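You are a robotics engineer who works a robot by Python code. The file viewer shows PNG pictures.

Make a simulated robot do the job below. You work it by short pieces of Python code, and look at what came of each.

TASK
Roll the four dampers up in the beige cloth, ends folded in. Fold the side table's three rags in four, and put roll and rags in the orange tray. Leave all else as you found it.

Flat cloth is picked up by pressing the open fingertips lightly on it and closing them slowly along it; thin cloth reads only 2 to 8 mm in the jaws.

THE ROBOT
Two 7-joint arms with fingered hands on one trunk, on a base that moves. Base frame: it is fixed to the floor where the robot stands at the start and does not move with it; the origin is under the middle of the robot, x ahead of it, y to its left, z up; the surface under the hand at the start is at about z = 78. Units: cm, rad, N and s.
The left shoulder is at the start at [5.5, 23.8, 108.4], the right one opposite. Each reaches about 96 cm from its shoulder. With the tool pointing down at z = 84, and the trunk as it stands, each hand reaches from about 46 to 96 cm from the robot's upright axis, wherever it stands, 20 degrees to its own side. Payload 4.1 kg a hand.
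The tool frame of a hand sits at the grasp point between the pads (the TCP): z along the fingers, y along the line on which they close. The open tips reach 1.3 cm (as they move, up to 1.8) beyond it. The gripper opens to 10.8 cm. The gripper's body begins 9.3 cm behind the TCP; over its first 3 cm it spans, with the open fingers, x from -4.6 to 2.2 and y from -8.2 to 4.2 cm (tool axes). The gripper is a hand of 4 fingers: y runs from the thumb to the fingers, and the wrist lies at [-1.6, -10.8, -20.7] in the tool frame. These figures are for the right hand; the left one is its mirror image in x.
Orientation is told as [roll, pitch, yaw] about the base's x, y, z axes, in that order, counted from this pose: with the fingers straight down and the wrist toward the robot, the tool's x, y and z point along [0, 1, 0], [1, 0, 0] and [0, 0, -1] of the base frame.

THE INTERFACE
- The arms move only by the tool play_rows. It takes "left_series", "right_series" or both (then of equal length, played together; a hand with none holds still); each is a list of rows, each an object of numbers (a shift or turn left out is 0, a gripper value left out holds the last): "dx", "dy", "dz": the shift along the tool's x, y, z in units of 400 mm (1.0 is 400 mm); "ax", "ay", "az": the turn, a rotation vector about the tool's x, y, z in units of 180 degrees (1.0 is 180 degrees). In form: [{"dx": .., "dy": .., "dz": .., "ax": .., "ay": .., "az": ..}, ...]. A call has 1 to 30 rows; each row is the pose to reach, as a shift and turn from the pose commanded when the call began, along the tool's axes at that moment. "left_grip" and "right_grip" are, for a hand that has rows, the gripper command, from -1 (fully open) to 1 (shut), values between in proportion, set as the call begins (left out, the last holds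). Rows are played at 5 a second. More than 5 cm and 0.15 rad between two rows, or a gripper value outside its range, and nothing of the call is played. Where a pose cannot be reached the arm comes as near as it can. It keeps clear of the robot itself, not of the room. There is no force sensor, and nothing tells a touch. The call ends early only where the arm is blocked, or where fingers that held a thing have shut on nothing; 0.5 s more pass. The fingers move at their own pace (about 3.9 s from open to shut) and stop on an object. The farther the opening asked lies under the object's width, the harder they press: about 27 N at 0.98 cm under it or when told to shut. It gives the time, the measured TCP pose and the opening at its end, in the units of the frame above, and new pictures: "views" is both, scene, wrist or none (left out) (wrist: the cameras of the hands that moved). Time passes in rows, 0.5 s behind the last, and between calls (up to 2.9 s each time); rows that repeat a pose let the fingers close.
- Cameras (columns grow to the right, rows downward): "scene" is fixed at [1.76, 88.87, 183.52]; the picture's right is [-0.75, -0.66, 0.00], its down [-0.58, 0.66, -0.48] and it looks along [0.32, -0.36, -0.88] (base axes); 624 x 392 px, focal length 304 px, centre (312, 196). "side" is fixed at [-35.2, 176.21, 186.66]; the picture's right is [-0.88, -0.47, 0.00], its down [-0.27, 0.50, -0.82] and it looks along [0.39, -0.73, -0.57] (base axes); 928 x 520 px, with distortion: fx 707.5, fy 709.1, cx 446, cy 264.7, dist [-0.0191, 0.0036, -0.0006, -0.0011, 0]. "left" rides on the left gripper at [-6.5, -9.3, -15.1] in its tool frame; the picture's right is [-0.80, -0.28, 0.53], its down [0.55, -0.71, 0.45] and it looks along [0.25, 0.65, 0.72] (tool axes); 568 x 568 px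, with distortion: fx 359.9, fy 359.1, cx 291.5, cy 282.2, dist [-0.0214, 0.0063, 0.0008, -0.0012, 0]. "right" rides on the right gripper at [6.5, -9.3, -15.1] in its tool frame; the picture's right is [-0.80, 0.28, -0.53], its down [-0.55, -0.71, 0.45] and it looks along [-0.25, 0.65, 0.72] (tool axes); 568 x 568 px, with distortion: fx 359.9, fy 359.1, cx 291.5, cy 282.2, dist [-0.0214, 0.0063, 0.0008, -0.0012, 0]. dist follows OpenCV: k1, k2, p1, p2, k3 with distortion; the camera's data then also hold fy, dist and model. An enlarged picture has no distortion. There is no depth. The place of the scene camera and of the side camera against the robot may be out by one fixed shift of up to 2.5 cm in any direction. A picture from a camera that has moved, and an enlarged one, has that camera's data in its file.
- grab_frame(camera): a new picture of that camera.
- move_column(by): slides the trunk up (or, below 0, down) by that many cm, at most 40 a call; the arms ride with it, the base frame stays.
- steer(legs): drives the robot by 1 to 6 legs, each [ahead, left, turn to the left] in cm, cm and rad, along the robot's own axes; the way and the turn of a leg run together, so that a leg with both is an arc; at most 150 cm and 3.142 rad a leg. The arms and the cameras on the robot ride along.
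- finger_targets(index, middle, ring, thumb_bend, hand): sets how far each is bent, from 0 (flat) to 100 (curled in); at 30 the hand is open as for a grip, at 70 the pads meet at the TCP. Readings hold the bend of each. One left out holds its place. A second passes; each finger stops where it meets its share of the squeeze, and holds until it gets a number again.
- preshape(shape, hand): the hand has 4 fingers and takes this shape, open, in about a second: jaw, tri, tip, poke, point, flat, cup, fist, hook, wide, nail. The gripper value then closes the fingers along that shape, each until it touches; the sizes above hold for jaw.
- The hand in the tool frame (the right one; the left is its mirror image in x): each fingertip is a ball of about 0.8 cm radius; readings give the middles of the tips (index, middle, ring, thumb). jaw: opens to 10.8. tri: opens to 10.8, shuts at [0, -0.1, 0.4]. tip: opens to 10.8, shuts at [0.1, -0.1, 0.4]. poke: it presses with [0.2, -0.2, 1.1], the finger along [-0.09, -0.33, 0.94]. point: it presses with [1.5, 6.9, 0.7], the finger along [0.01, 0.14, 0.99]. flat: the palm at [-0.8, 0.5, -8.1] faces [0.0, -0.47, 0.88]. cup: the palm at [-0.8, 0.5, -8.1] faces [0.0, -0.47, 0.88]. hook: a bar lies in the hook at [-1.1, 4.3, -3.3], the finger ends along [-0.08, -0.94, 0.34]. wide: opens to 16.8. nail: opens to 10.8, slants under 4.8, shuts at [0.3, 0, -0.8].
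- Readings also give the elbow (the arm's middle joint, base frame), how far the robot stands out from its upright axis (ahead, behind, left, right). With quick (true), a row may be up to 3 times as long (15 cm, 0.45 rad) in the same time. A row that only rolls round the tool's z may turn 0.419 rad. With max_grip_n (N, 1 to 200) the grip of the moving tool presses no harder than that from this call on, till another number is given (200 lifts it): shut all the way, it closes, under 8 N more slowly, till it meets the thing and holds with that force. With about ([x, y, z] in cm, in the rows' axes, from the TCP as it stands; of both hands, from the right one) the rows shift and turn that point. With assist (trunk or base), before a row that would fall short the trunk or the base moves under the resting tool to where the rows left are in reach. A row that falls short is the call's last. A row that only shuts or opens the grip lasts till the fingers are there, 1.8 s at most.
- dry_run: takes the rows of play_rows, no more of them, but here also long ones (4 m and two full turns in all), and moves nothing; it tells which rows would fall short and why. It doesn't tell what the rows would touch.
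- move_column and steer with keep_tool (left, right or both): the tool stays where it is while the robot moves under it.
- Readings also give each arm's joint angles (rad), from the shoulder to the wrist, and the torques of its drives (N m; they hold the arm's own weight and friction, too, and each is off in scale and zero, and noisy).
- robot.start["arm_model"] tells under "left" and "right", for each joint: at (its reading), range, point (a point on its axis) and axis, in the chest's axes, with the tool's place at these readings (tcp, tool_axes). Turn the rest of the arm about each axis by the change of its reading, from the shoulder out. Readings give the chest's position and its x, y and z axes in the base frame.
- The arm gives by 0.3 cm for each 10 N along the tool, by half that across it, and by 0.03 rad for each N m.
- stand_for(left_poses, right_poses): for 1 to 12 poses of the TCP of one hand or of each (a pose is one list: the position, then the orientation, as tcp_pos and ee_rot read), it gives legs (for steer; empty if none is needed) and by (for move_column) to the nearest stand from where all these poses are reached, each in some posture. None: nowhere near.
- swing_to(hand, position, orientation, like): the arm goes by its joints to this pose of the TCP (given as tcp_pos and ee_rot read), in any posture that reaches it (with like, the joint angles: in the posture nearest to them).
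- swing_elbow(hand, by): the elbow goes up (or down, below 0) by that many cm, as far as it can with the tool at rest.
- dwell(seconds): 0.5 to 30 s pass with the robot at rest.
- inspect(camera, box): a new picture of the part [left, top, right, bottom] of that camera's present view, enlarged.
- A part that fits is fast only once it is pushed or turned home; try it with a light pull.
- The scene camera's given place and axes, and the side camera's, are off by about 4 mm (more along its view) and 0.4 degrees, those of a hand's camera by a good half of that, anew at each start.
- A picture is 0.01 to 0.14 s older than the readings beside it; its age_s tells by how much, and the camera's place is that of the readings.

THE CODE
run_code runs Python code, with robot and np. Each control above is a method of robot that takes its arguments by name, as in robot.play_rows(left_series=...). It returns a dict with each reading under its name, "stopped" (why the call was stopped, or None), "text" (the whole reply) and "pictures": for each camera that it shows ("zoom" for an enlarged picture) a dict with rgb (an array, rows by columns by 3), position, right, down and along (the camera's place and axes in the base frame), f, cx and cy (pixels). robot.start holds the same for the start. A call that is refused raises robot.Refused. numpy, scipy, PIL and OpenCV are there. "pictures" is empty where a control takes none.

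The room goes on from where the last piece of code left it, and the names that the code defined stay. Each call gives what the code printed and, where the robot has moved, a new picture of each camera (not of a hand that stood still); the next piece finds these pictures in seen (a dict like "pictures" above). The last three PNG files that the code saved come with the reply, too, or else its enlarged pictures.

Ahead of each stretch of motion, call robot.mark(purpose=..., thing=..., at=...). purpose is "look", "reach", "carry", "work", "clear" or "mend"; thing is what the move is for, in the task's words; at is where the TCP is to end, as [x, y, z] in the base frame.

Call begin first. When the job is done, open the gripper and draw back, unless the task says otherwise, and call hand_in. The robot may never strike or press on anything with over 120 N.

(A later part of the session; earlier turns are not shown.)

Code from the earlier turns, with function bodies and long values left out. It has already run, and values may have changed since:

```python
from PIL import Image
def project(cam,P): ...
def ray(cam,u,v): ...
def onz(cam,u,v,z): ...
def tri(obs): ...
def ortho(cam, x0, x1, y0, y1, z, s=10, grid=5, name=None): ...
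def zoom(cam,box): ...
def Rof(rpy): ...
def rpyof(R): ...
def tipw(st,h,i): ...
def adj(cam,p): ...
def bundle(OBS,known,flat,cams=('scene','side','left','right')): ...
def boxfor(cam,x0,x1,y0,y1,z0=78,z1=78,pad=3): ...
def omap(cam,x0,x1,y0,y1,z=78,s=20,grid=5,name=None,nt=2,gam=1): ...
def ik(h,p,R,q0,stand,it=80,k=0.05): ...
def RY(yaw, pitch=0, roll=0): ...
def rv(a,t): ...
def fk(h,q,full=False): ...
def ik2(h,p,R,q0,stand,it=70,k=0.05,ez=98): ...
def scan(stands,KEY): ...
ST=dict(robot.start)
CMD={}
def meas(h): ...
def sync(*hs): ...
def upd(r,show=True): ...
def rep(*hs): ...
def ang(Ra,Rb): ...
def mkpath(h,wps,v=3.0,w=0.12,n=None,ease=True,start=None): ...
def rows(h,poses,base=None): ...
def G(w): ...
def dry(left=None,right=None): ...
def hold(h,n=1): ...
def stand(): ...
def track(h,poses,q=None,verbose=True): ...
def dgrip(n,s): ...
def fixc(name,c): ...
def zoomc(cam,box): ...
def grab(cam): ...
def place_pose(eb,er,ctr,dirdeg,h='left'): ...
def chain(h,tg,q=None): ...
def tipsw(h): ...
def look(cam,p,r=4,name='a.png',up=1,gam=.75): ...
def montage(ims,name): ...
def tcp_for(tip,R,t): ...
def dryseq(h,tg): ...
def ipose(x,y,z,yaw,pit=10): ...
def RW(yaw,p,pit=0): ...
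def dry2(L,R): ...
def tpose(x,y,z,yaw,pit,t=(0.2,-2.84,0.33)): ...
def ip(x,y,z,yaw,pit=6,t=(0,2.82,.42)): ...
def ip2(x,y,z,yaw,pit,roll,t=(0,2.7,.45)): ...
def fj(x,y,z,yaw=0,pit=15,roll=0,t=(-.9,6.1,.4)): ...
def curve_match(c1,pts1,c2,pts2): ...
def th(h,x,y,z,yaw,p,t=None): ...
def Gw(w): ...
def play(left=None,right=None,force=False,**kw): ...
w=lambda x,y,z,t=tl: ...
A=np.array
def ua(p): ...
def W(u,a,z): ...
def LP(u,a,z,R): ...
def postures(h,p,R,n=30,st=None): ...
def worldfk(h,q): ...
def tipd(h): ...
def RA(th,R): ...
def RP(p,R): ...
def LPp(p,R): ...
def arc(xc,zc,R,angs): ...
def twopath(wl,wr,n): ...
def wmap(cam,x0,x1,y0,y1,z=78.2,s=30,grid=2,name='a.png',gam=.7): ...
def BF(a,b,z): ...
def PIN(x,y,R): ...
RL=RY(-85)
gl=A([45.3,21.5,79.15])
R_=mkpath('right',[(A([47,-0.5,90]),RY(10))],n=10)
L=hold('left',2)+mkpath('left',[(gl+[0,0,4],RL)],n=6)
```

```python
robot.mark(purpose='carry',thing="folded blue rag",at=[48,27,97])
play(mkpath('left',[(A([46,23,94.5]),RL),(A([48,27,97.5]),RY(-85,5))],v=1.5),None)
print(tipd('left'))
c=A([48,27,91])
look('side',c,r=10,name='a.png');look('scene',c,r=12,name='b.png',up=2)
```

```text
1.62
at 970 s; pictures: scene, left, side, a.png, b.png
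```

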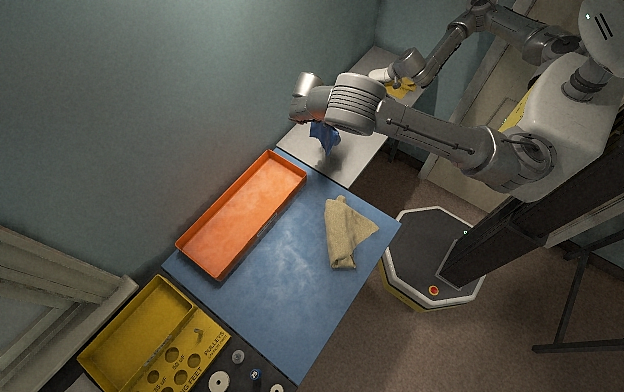

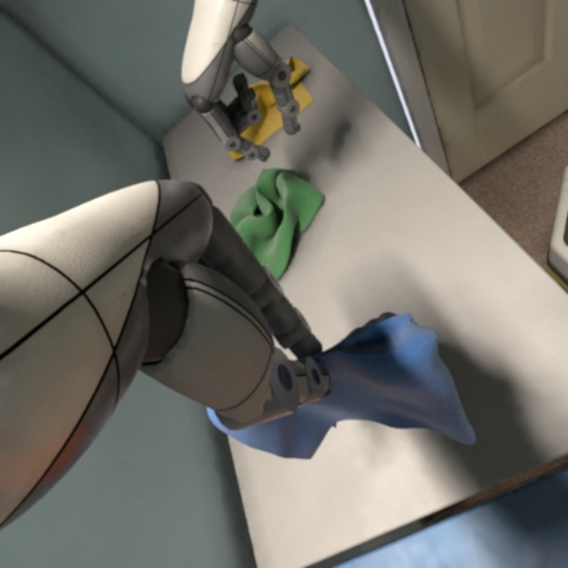

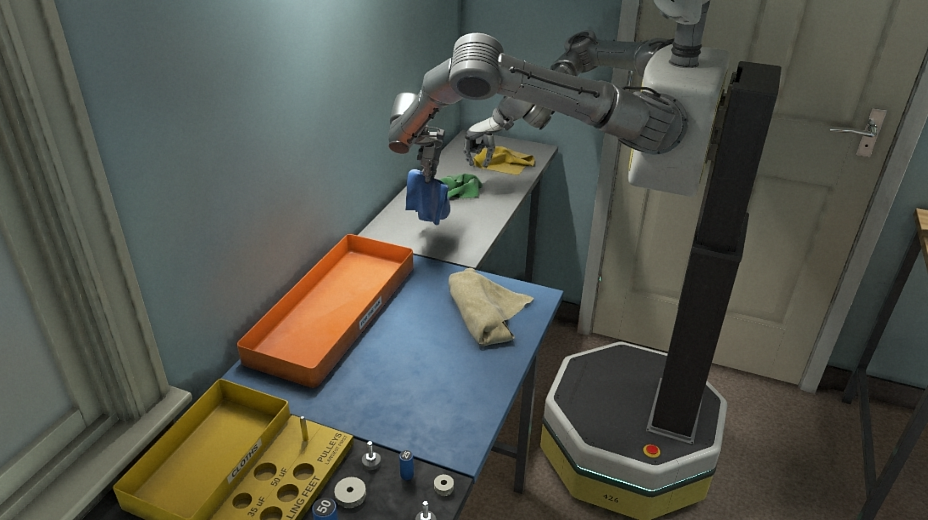

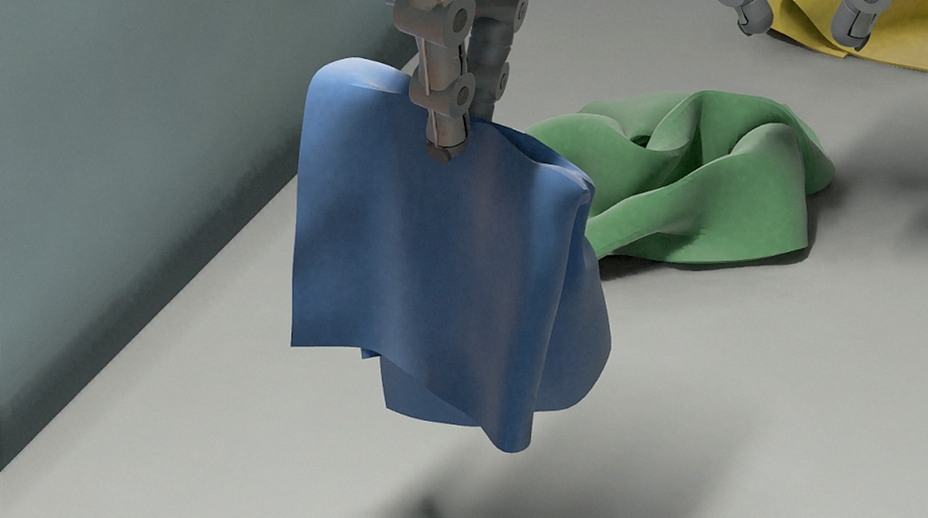

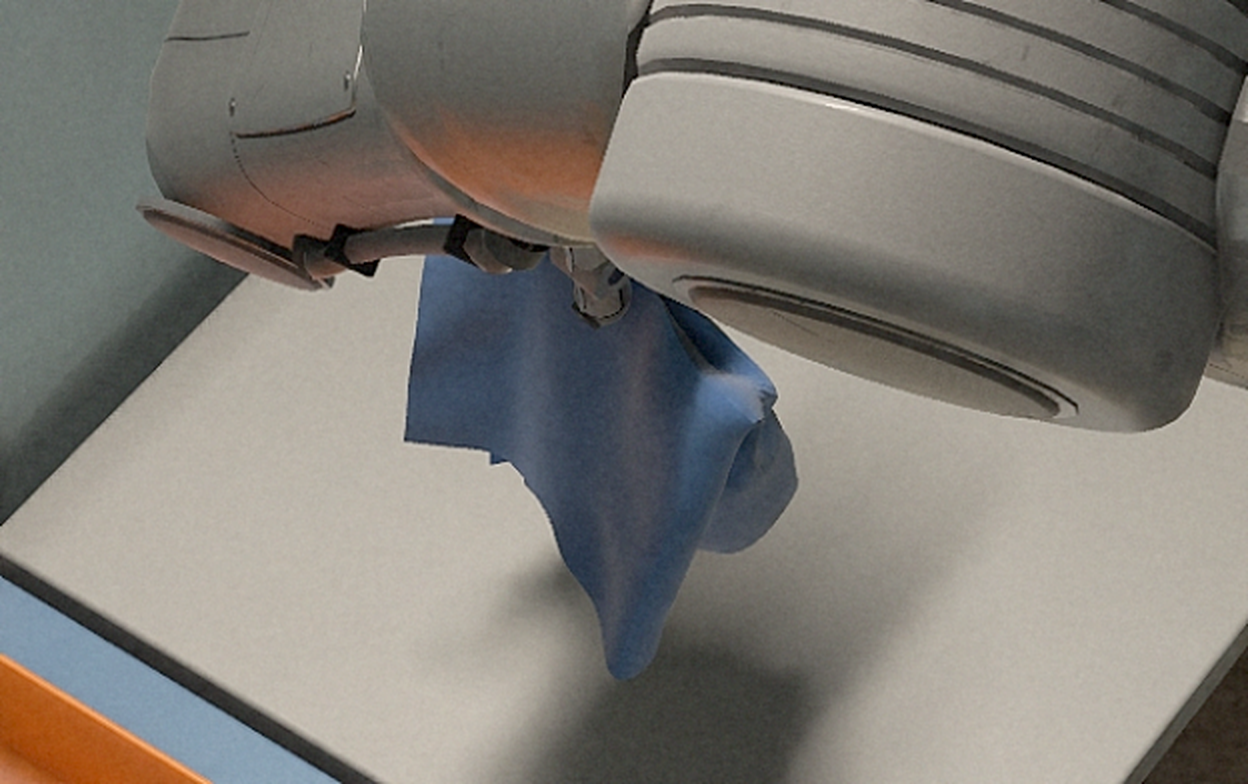

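```python
c1=look('side',c,r=10,name=None);c2=look('scene',c,r=12,name=None)
for nm,a_,b_ in [('Lfold',(514,452),(625,680)),('Lfar',(291,346),(405,440)),('crest near',(590,190),(772,405)),('Linner',(362,358),(491,463))]:
    p,e=tri([(c1,*a_),(c2,b_[0]/2,b_[1]/2)]);print(nm,p,p-CMD['left'][0],e)
a=omap('side',36,70,36,98,78.4,s=14,grid=2,name='a.png',nt=2,gam=.9)
a=omap('scene',36,70,36,98,78.4,s=14,grid=2,name='b.png',nt=2,gam=.9)
```

```text
Lfold [42.98 32.74 86.9 ] [ -5.02   5.74 -10.6 ] [0.12 0.12]
Lfar [54.1  30.46 87.3 ] [  6.1    3.46 -10.2 ] [0.09 0.09]
crest near [42.34 27.64 95.81] [-5.66  0.64 -1.69] [0.01 0.01]
Linner [51.81 28.92 86.6 ] [  3.81   1.92 -10.9 ] [0.08 0.08]
at 971 s; pictures: a.png, b.png
```

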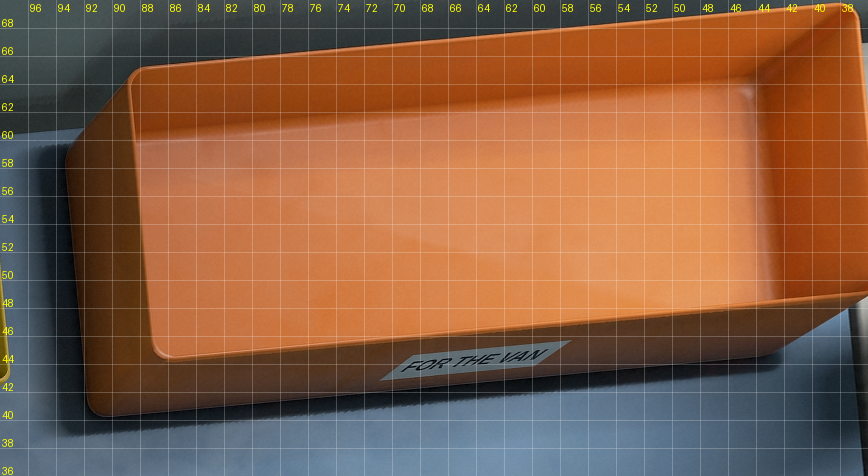

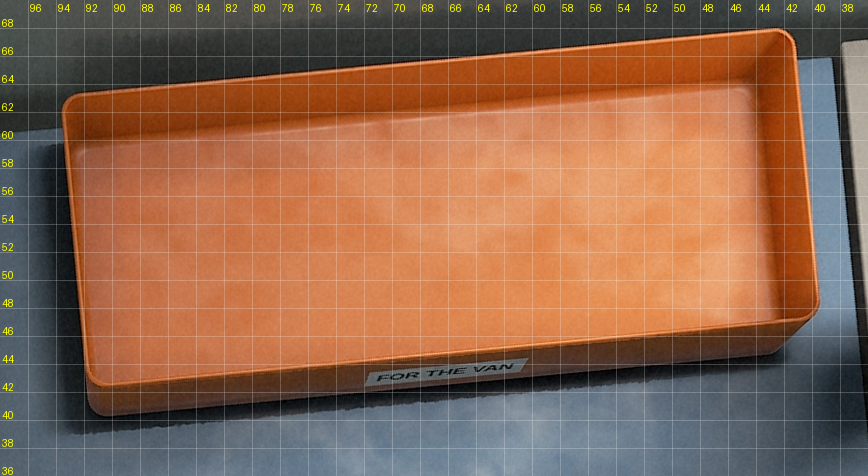

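```python
robot.mark(purpose='carry',thing="folded blue rag into the orange tray",at=[54,51,82.5])
w1=[(A([51.5,38,100]),RY(-85,15)),(A([53,52,99.5]),RY(-85,25)),(A([52.9,62,96]),RY(-85,33)),(A([52.9,63,93]),RY(-85,35))]
P1=mkpath('left',w1,v=2.4)
w2=[(A([53.1,60,89.5]),RY(-85,35)),(A([53.5,55.5,85.3]),RY(-85,33)),(A([53.9,51,82.5]),RY(-85,30))]
P2=mkpath('left',w2,v=1.2,start=P1[-1])
print(len(P1),len(P2));print(dry2((P1+P2)[1::2],hold('right',len((P1+P2)[1::2]))))
play(P1,None)
print(tipd('left'))
c=A([53,63,86])
c1=look('side',c,r=11,name='a.png');c2=look('scene',c,r=12,name='b.png',up=2)
```

```text
20 17
every row is in reach
1.71
at 976 s; pictures: scene, left, side, a.png, b.png
```

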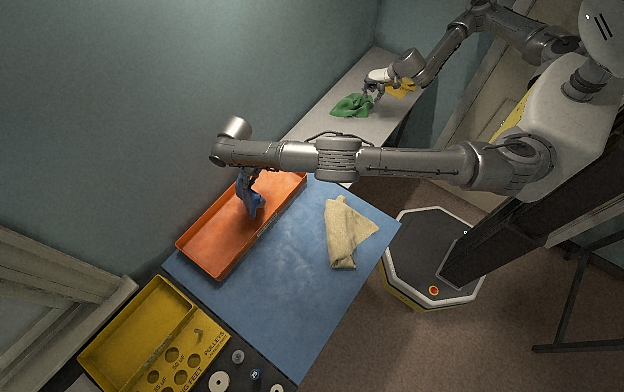

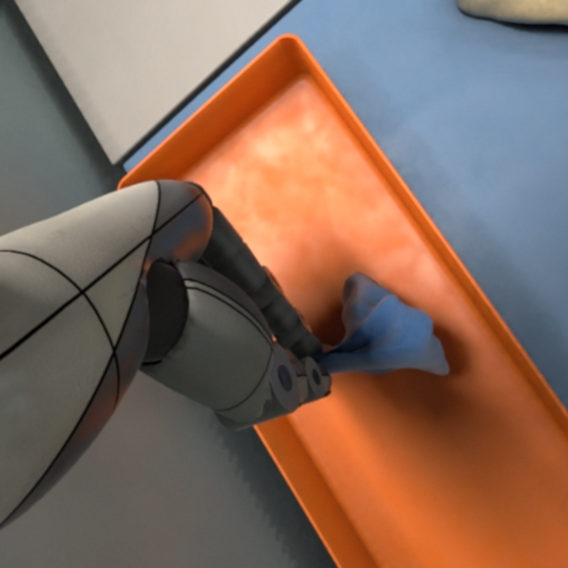

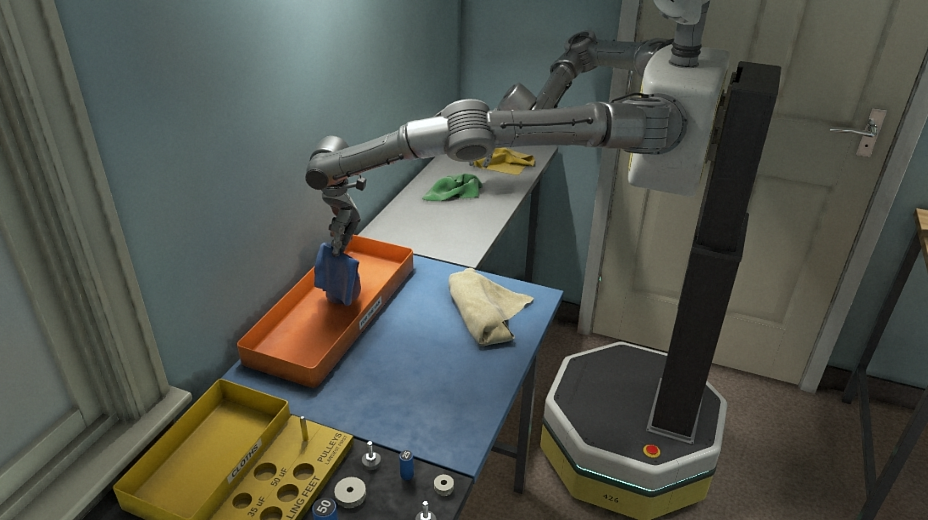

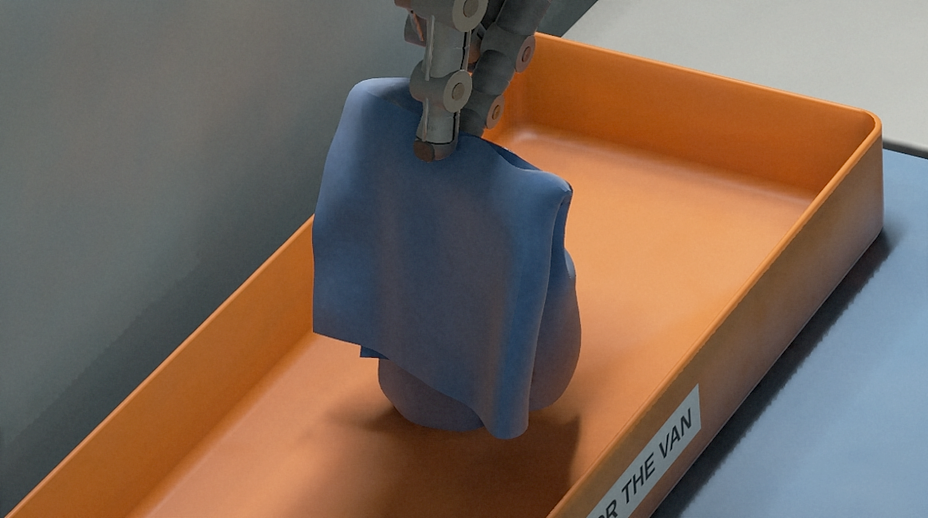

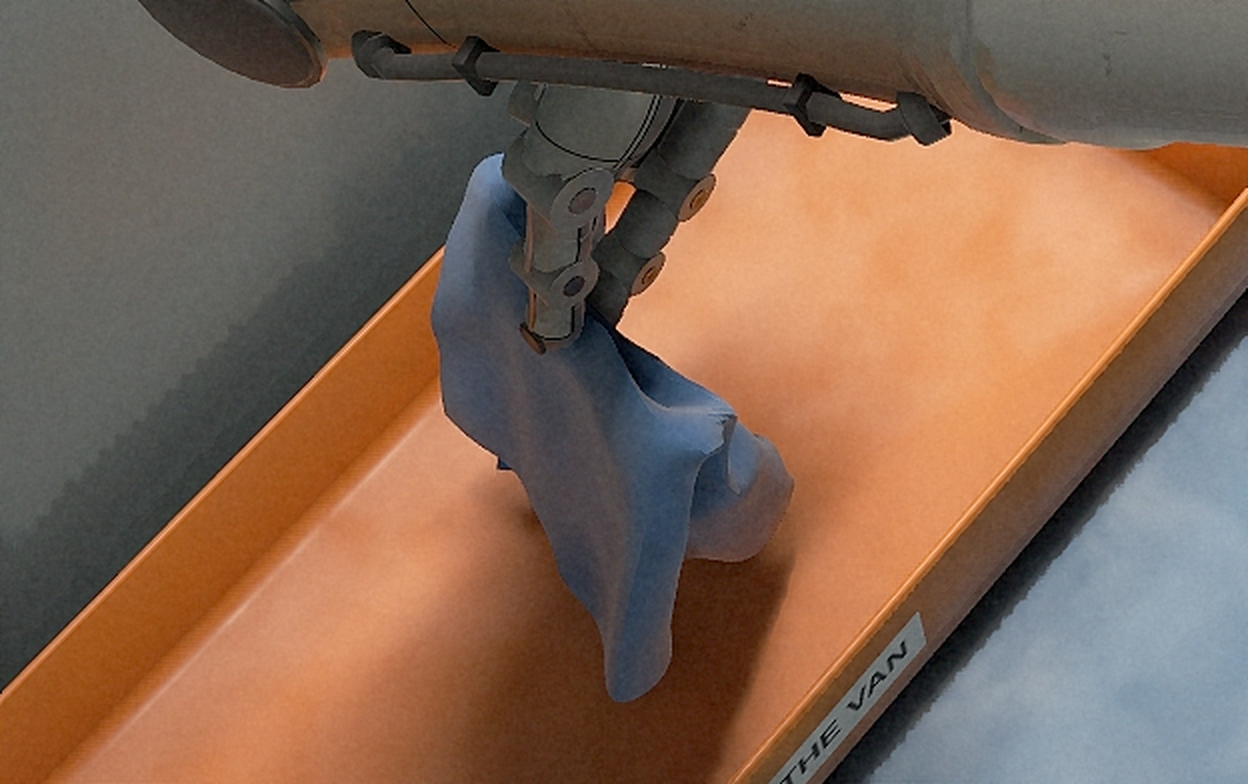

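```python
w2=[(A([53.1,60,90.3]),RY(-85,35)),(A([53.5,55.5,86]),RY(-85,33)),(A([53.9,51,82.5]),RY(-85,30))]
P2=mkpath('left',w2,v=1.2);play(P2,None)
print(tipd('left'))
c=A([53,56,80])
c1=look('side',c,r=10,name='a.png');c2=look('scene',c,r=12,name='b.png',up=2)
```

```text
1.71
at 981 s; pictures: scene, left, side, a.png, b.png
```

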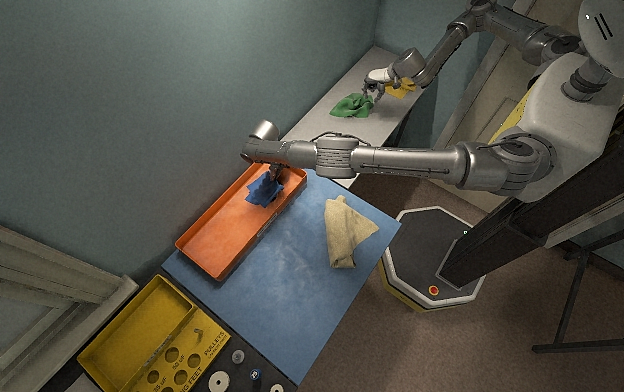

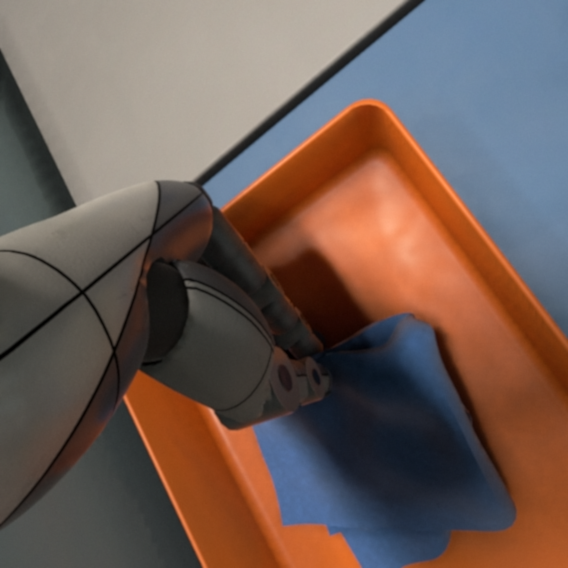

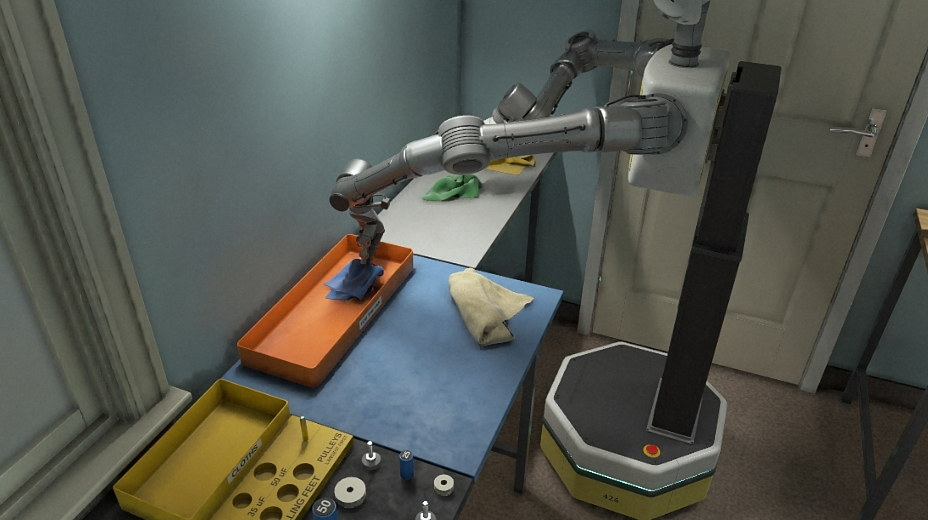

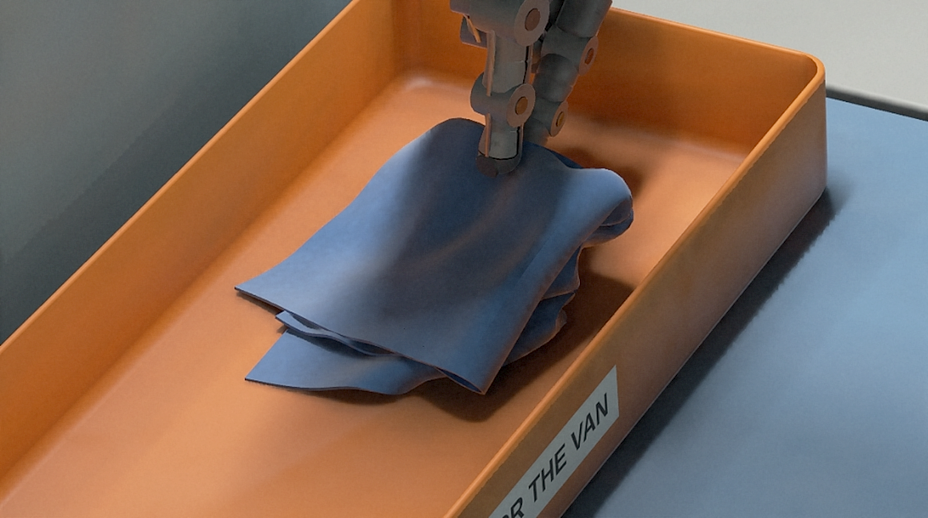

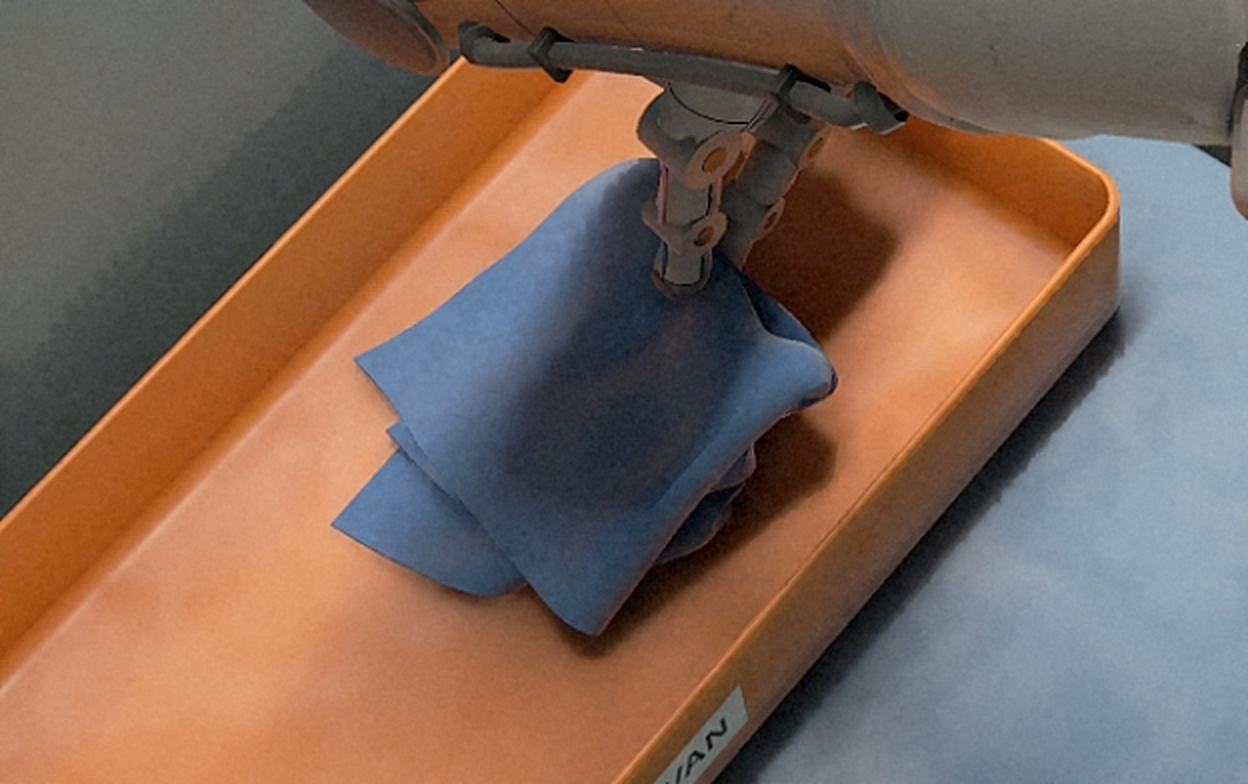

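```python
play(mkpath('left',[(A([54,50,81.3]),RY(-85,25))],n=4),None)
robot.mark(purpose='clear',thing="folded blue rag",at=[53,50,92])
play(hold('left',4),None,lw=3.0)
play(mkpath('left',[(A([54,50,86]),RY(-85,22)),(A([53,50,92]),RY(-80,12))],v=2),None)
c=A([53,56,79])
c1=look('side',c,r=9,name='a.png');c2=look('scene',c,r=11,name='b.png',up=2)
wmap('left',42,66,42,70,z=79,s=30,name='c.png')
```

```text
at 985 s; pictures: scene, left, side, a.png, b.png, c.png
```

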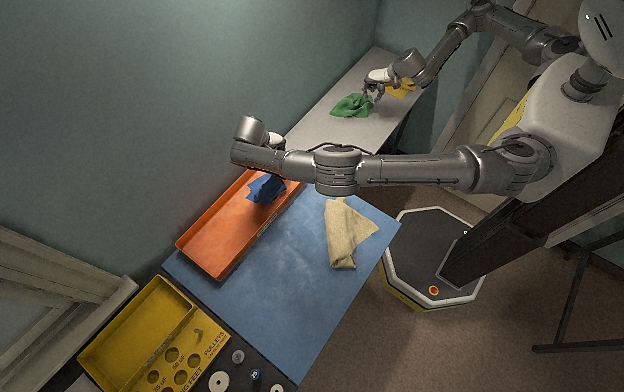

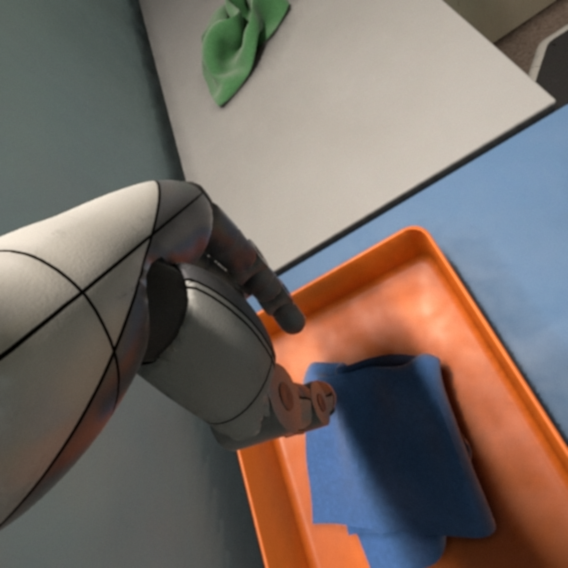

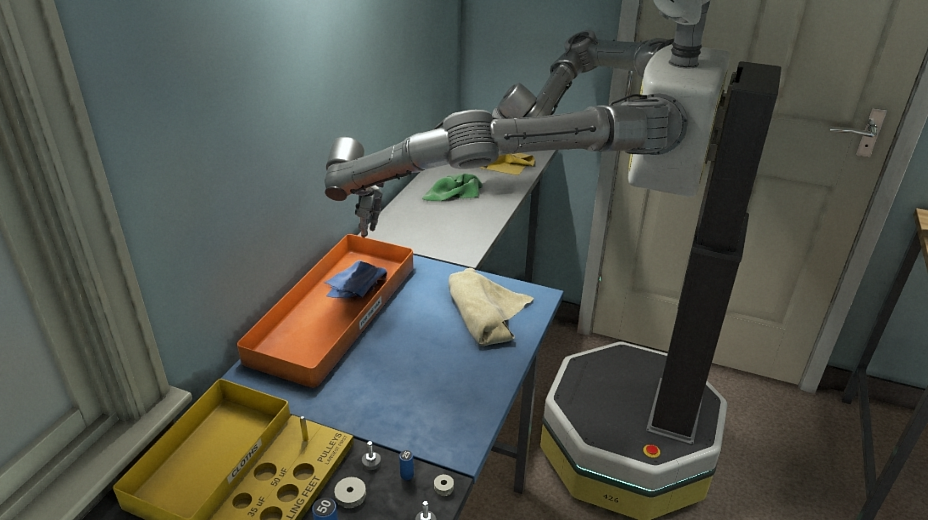

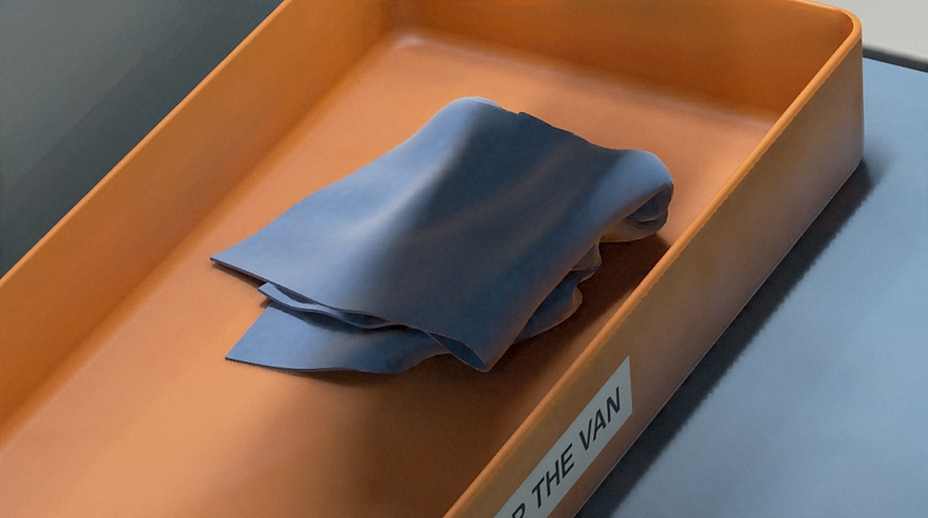

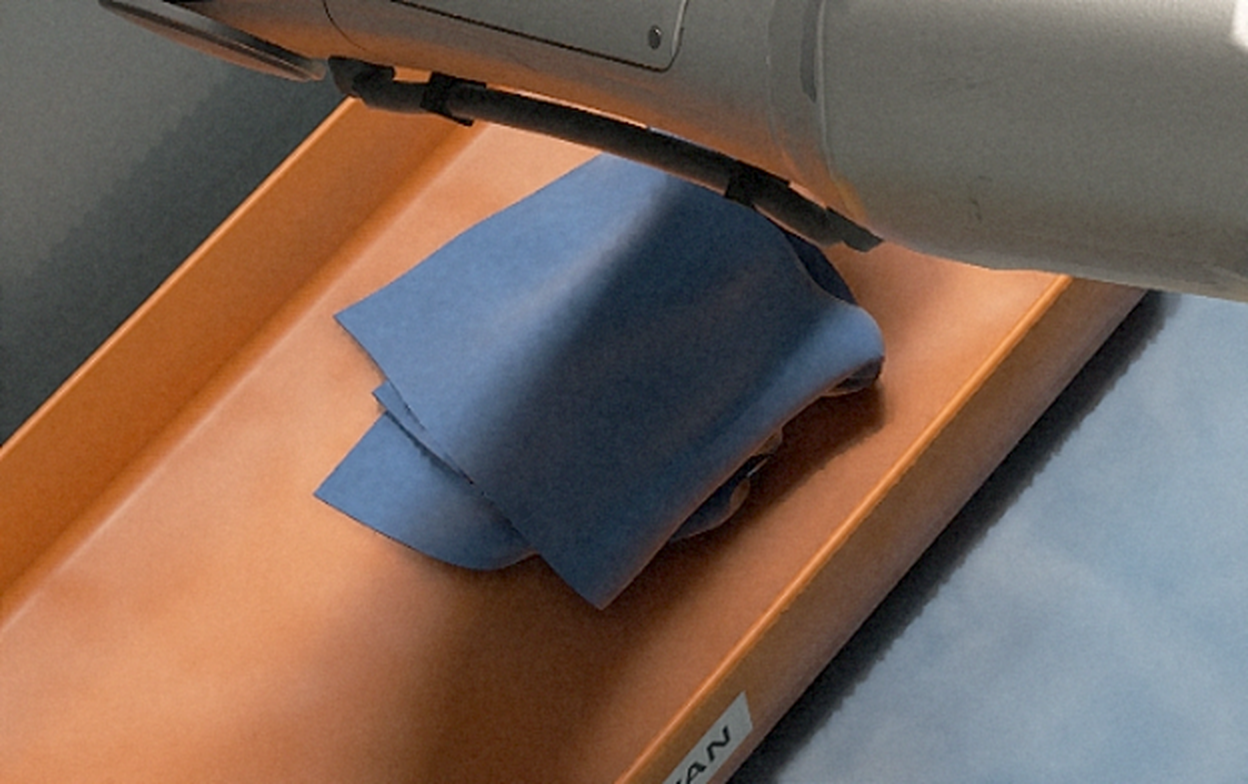

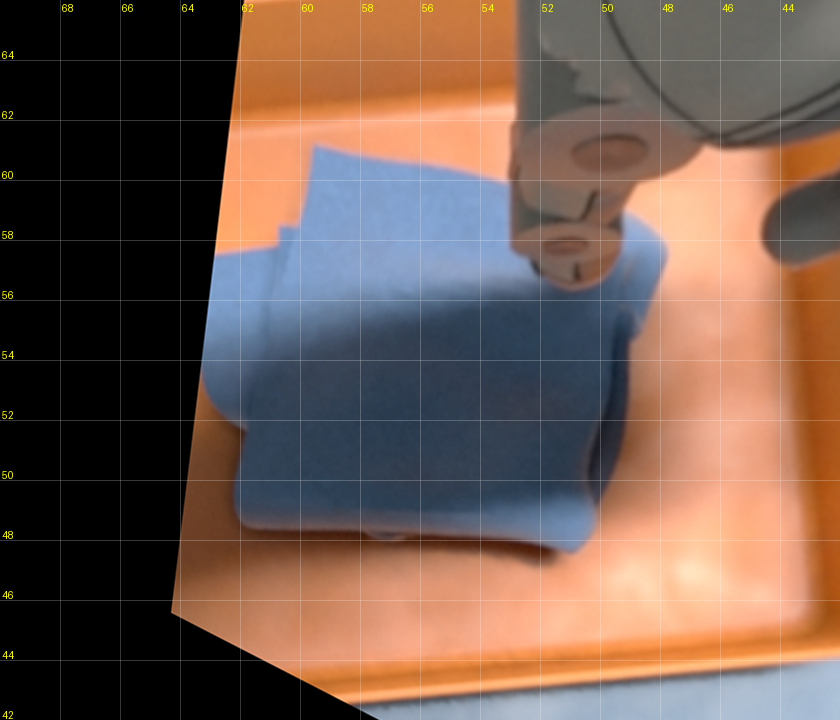

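```python
c1=look('side',(50,57,79.5),r=5,name='a.png',gam=.55)
c2=look('scene',(51,58,79.5),r=7,name='b.png',up=2,gam=.55)
c3=look('left',(51,55,79.5),r=7,name='c.png',up=2,gam=.55)
```

```text
at 985 s; pictures: a.png, b.png, c.png
```

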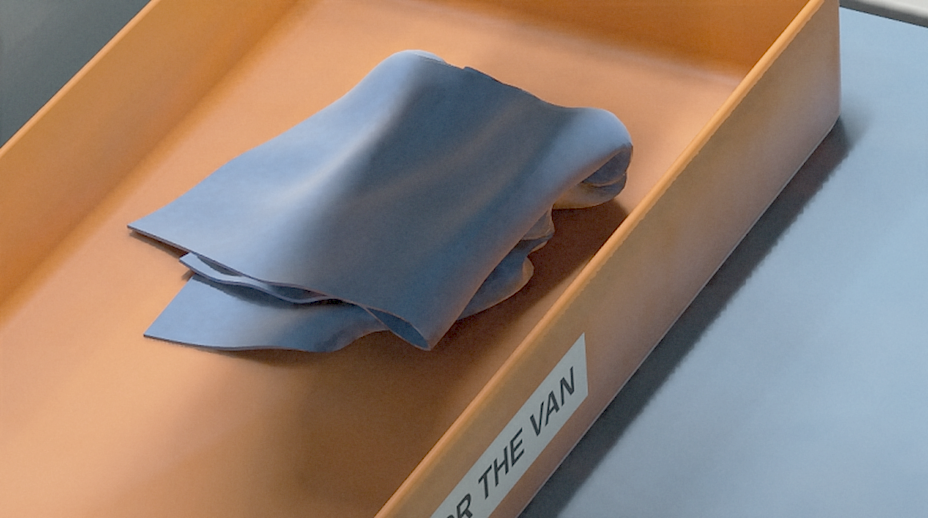

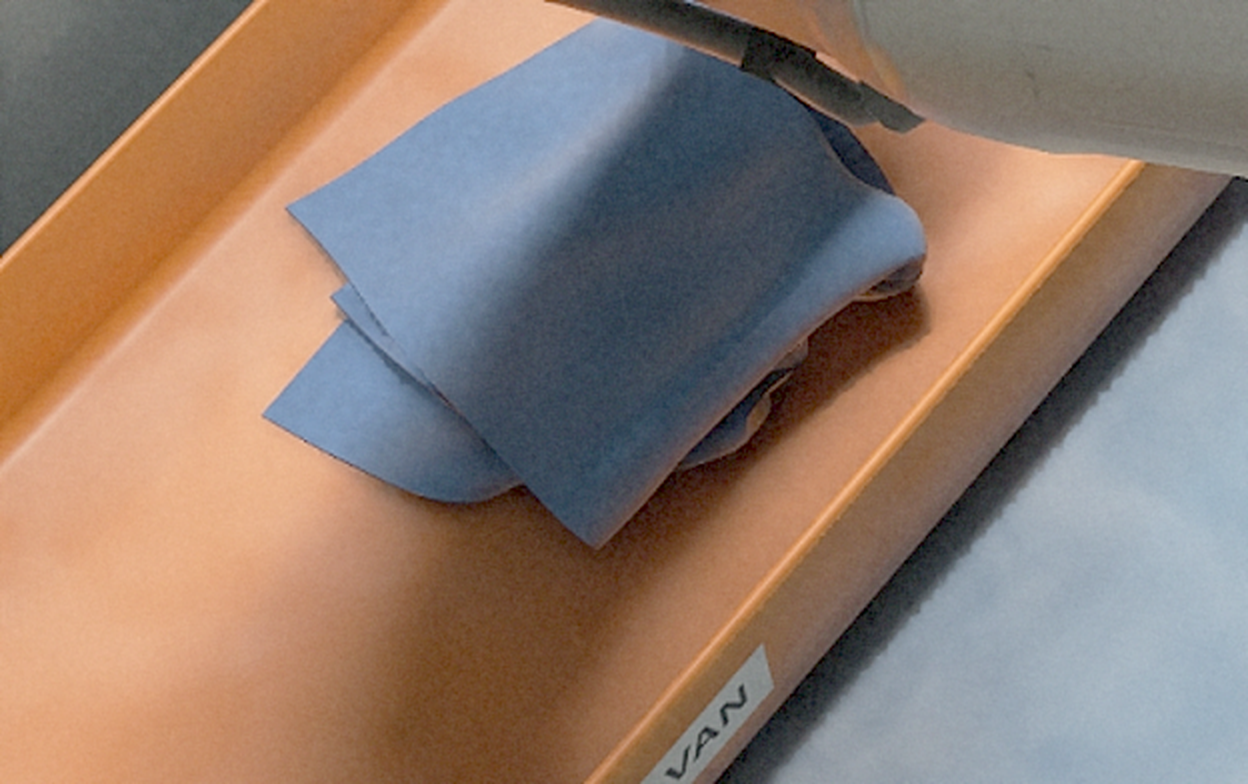

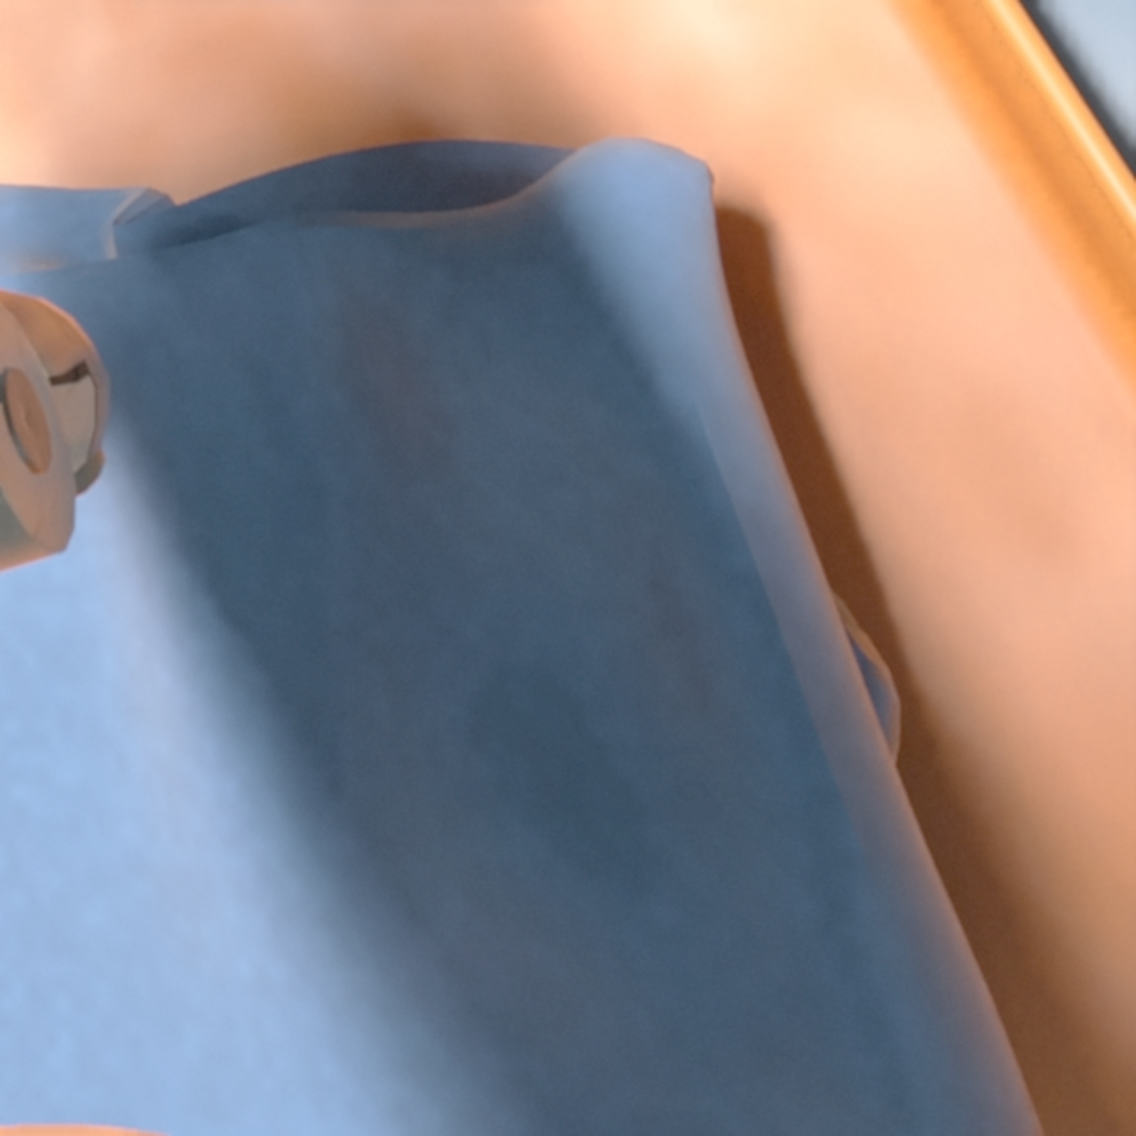

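```python
c1=look('side',(55,-2,79),r=9,name='a.png',gam=.7)
c2=look('scene',(55,-2,79),r=12,name='b.png',up=2,gam=.7)
c3=look('right',(55,0,79),r=12,name='c.png',up=2,gam=.6)
```

```text
at 985 s; pictures: a.png, b.png, c.png
```

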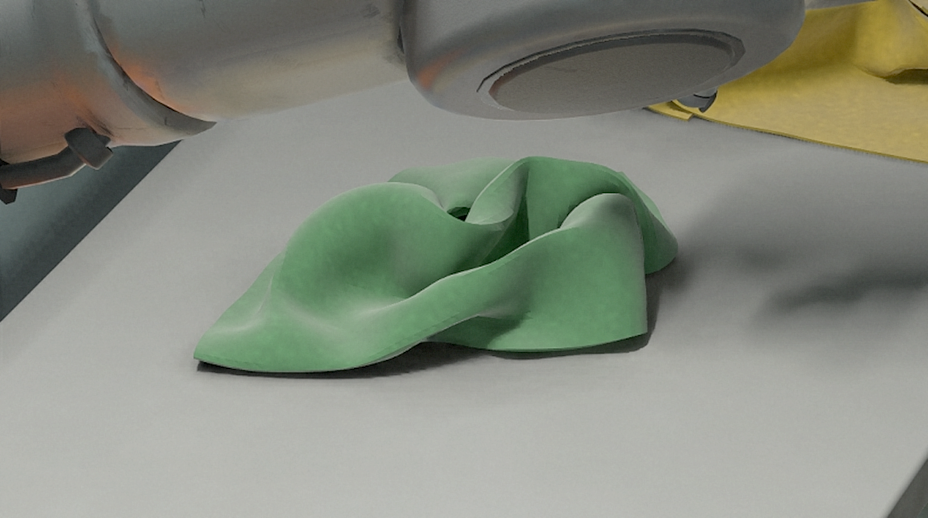

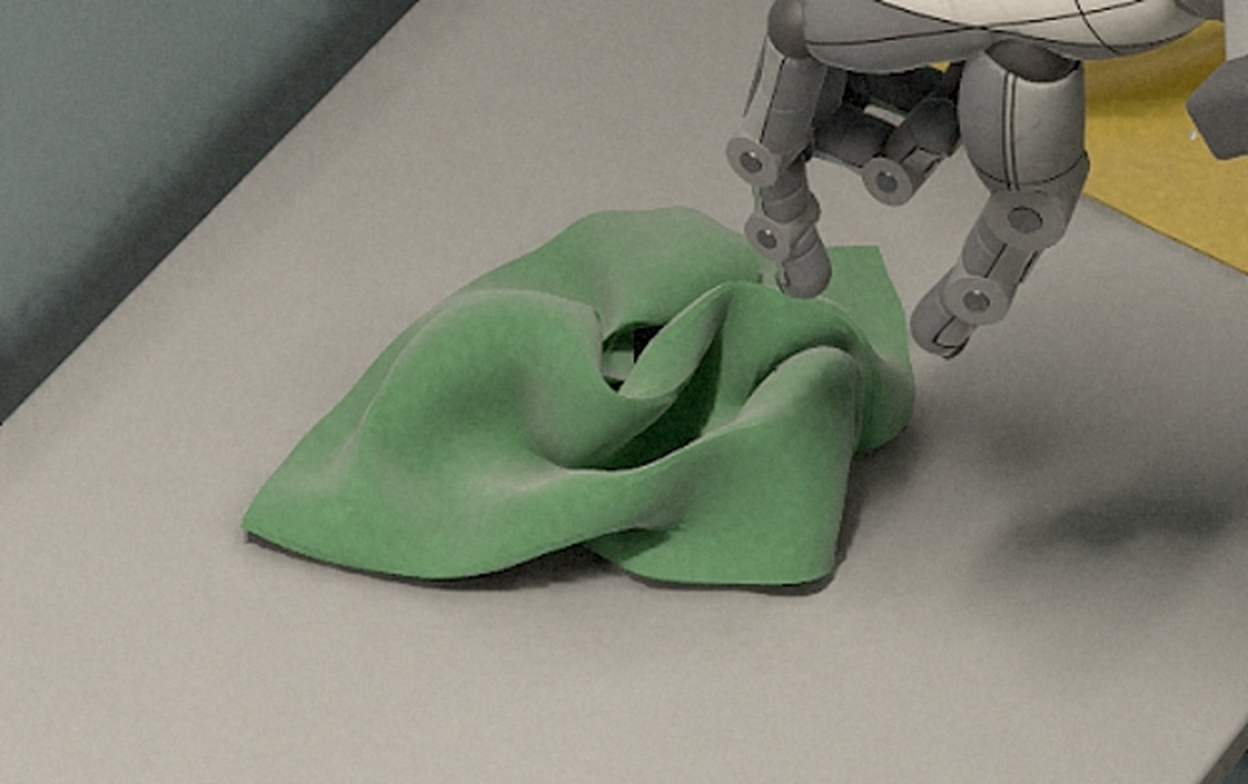

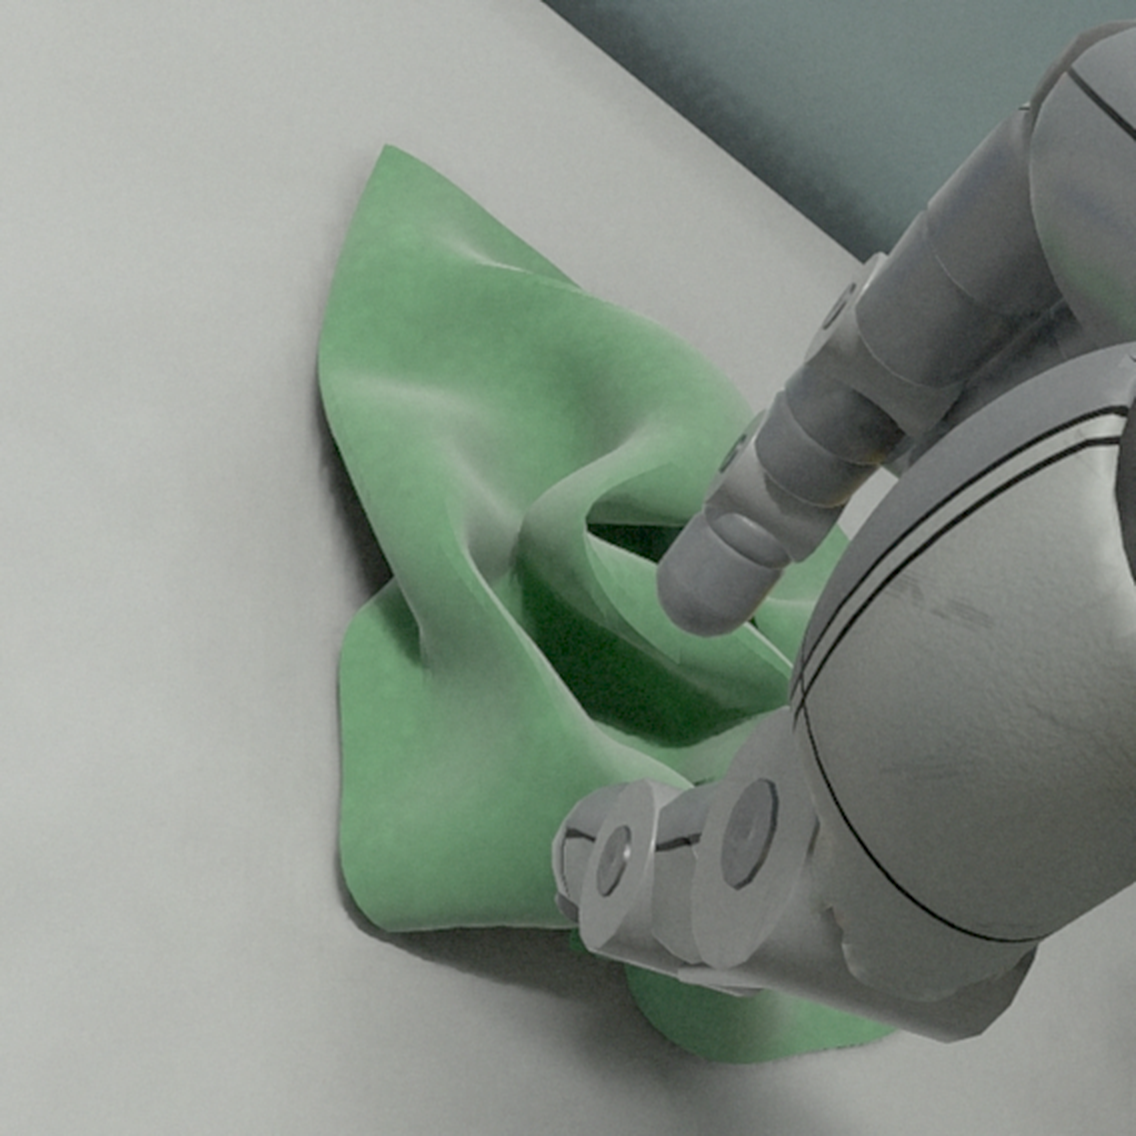

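```python
z=zoomc('scene',[330,85,385,125]);im=Image.fromarray((255*(z['rgb']/255.)**.6).astype('u1'));im=im.resize((im.width*2,im.height*2),Image.LANCZOS);im.save('a.png')
c3=look('right',(56,-4,80),r=5,name='b.png',up=2,gam=.45)
c4=look('left',(56,0,79),r=12,name='c.png',up=2,gam=.6)
```

```text
at 985 s; pictures: a.png, b.png, c.png
```

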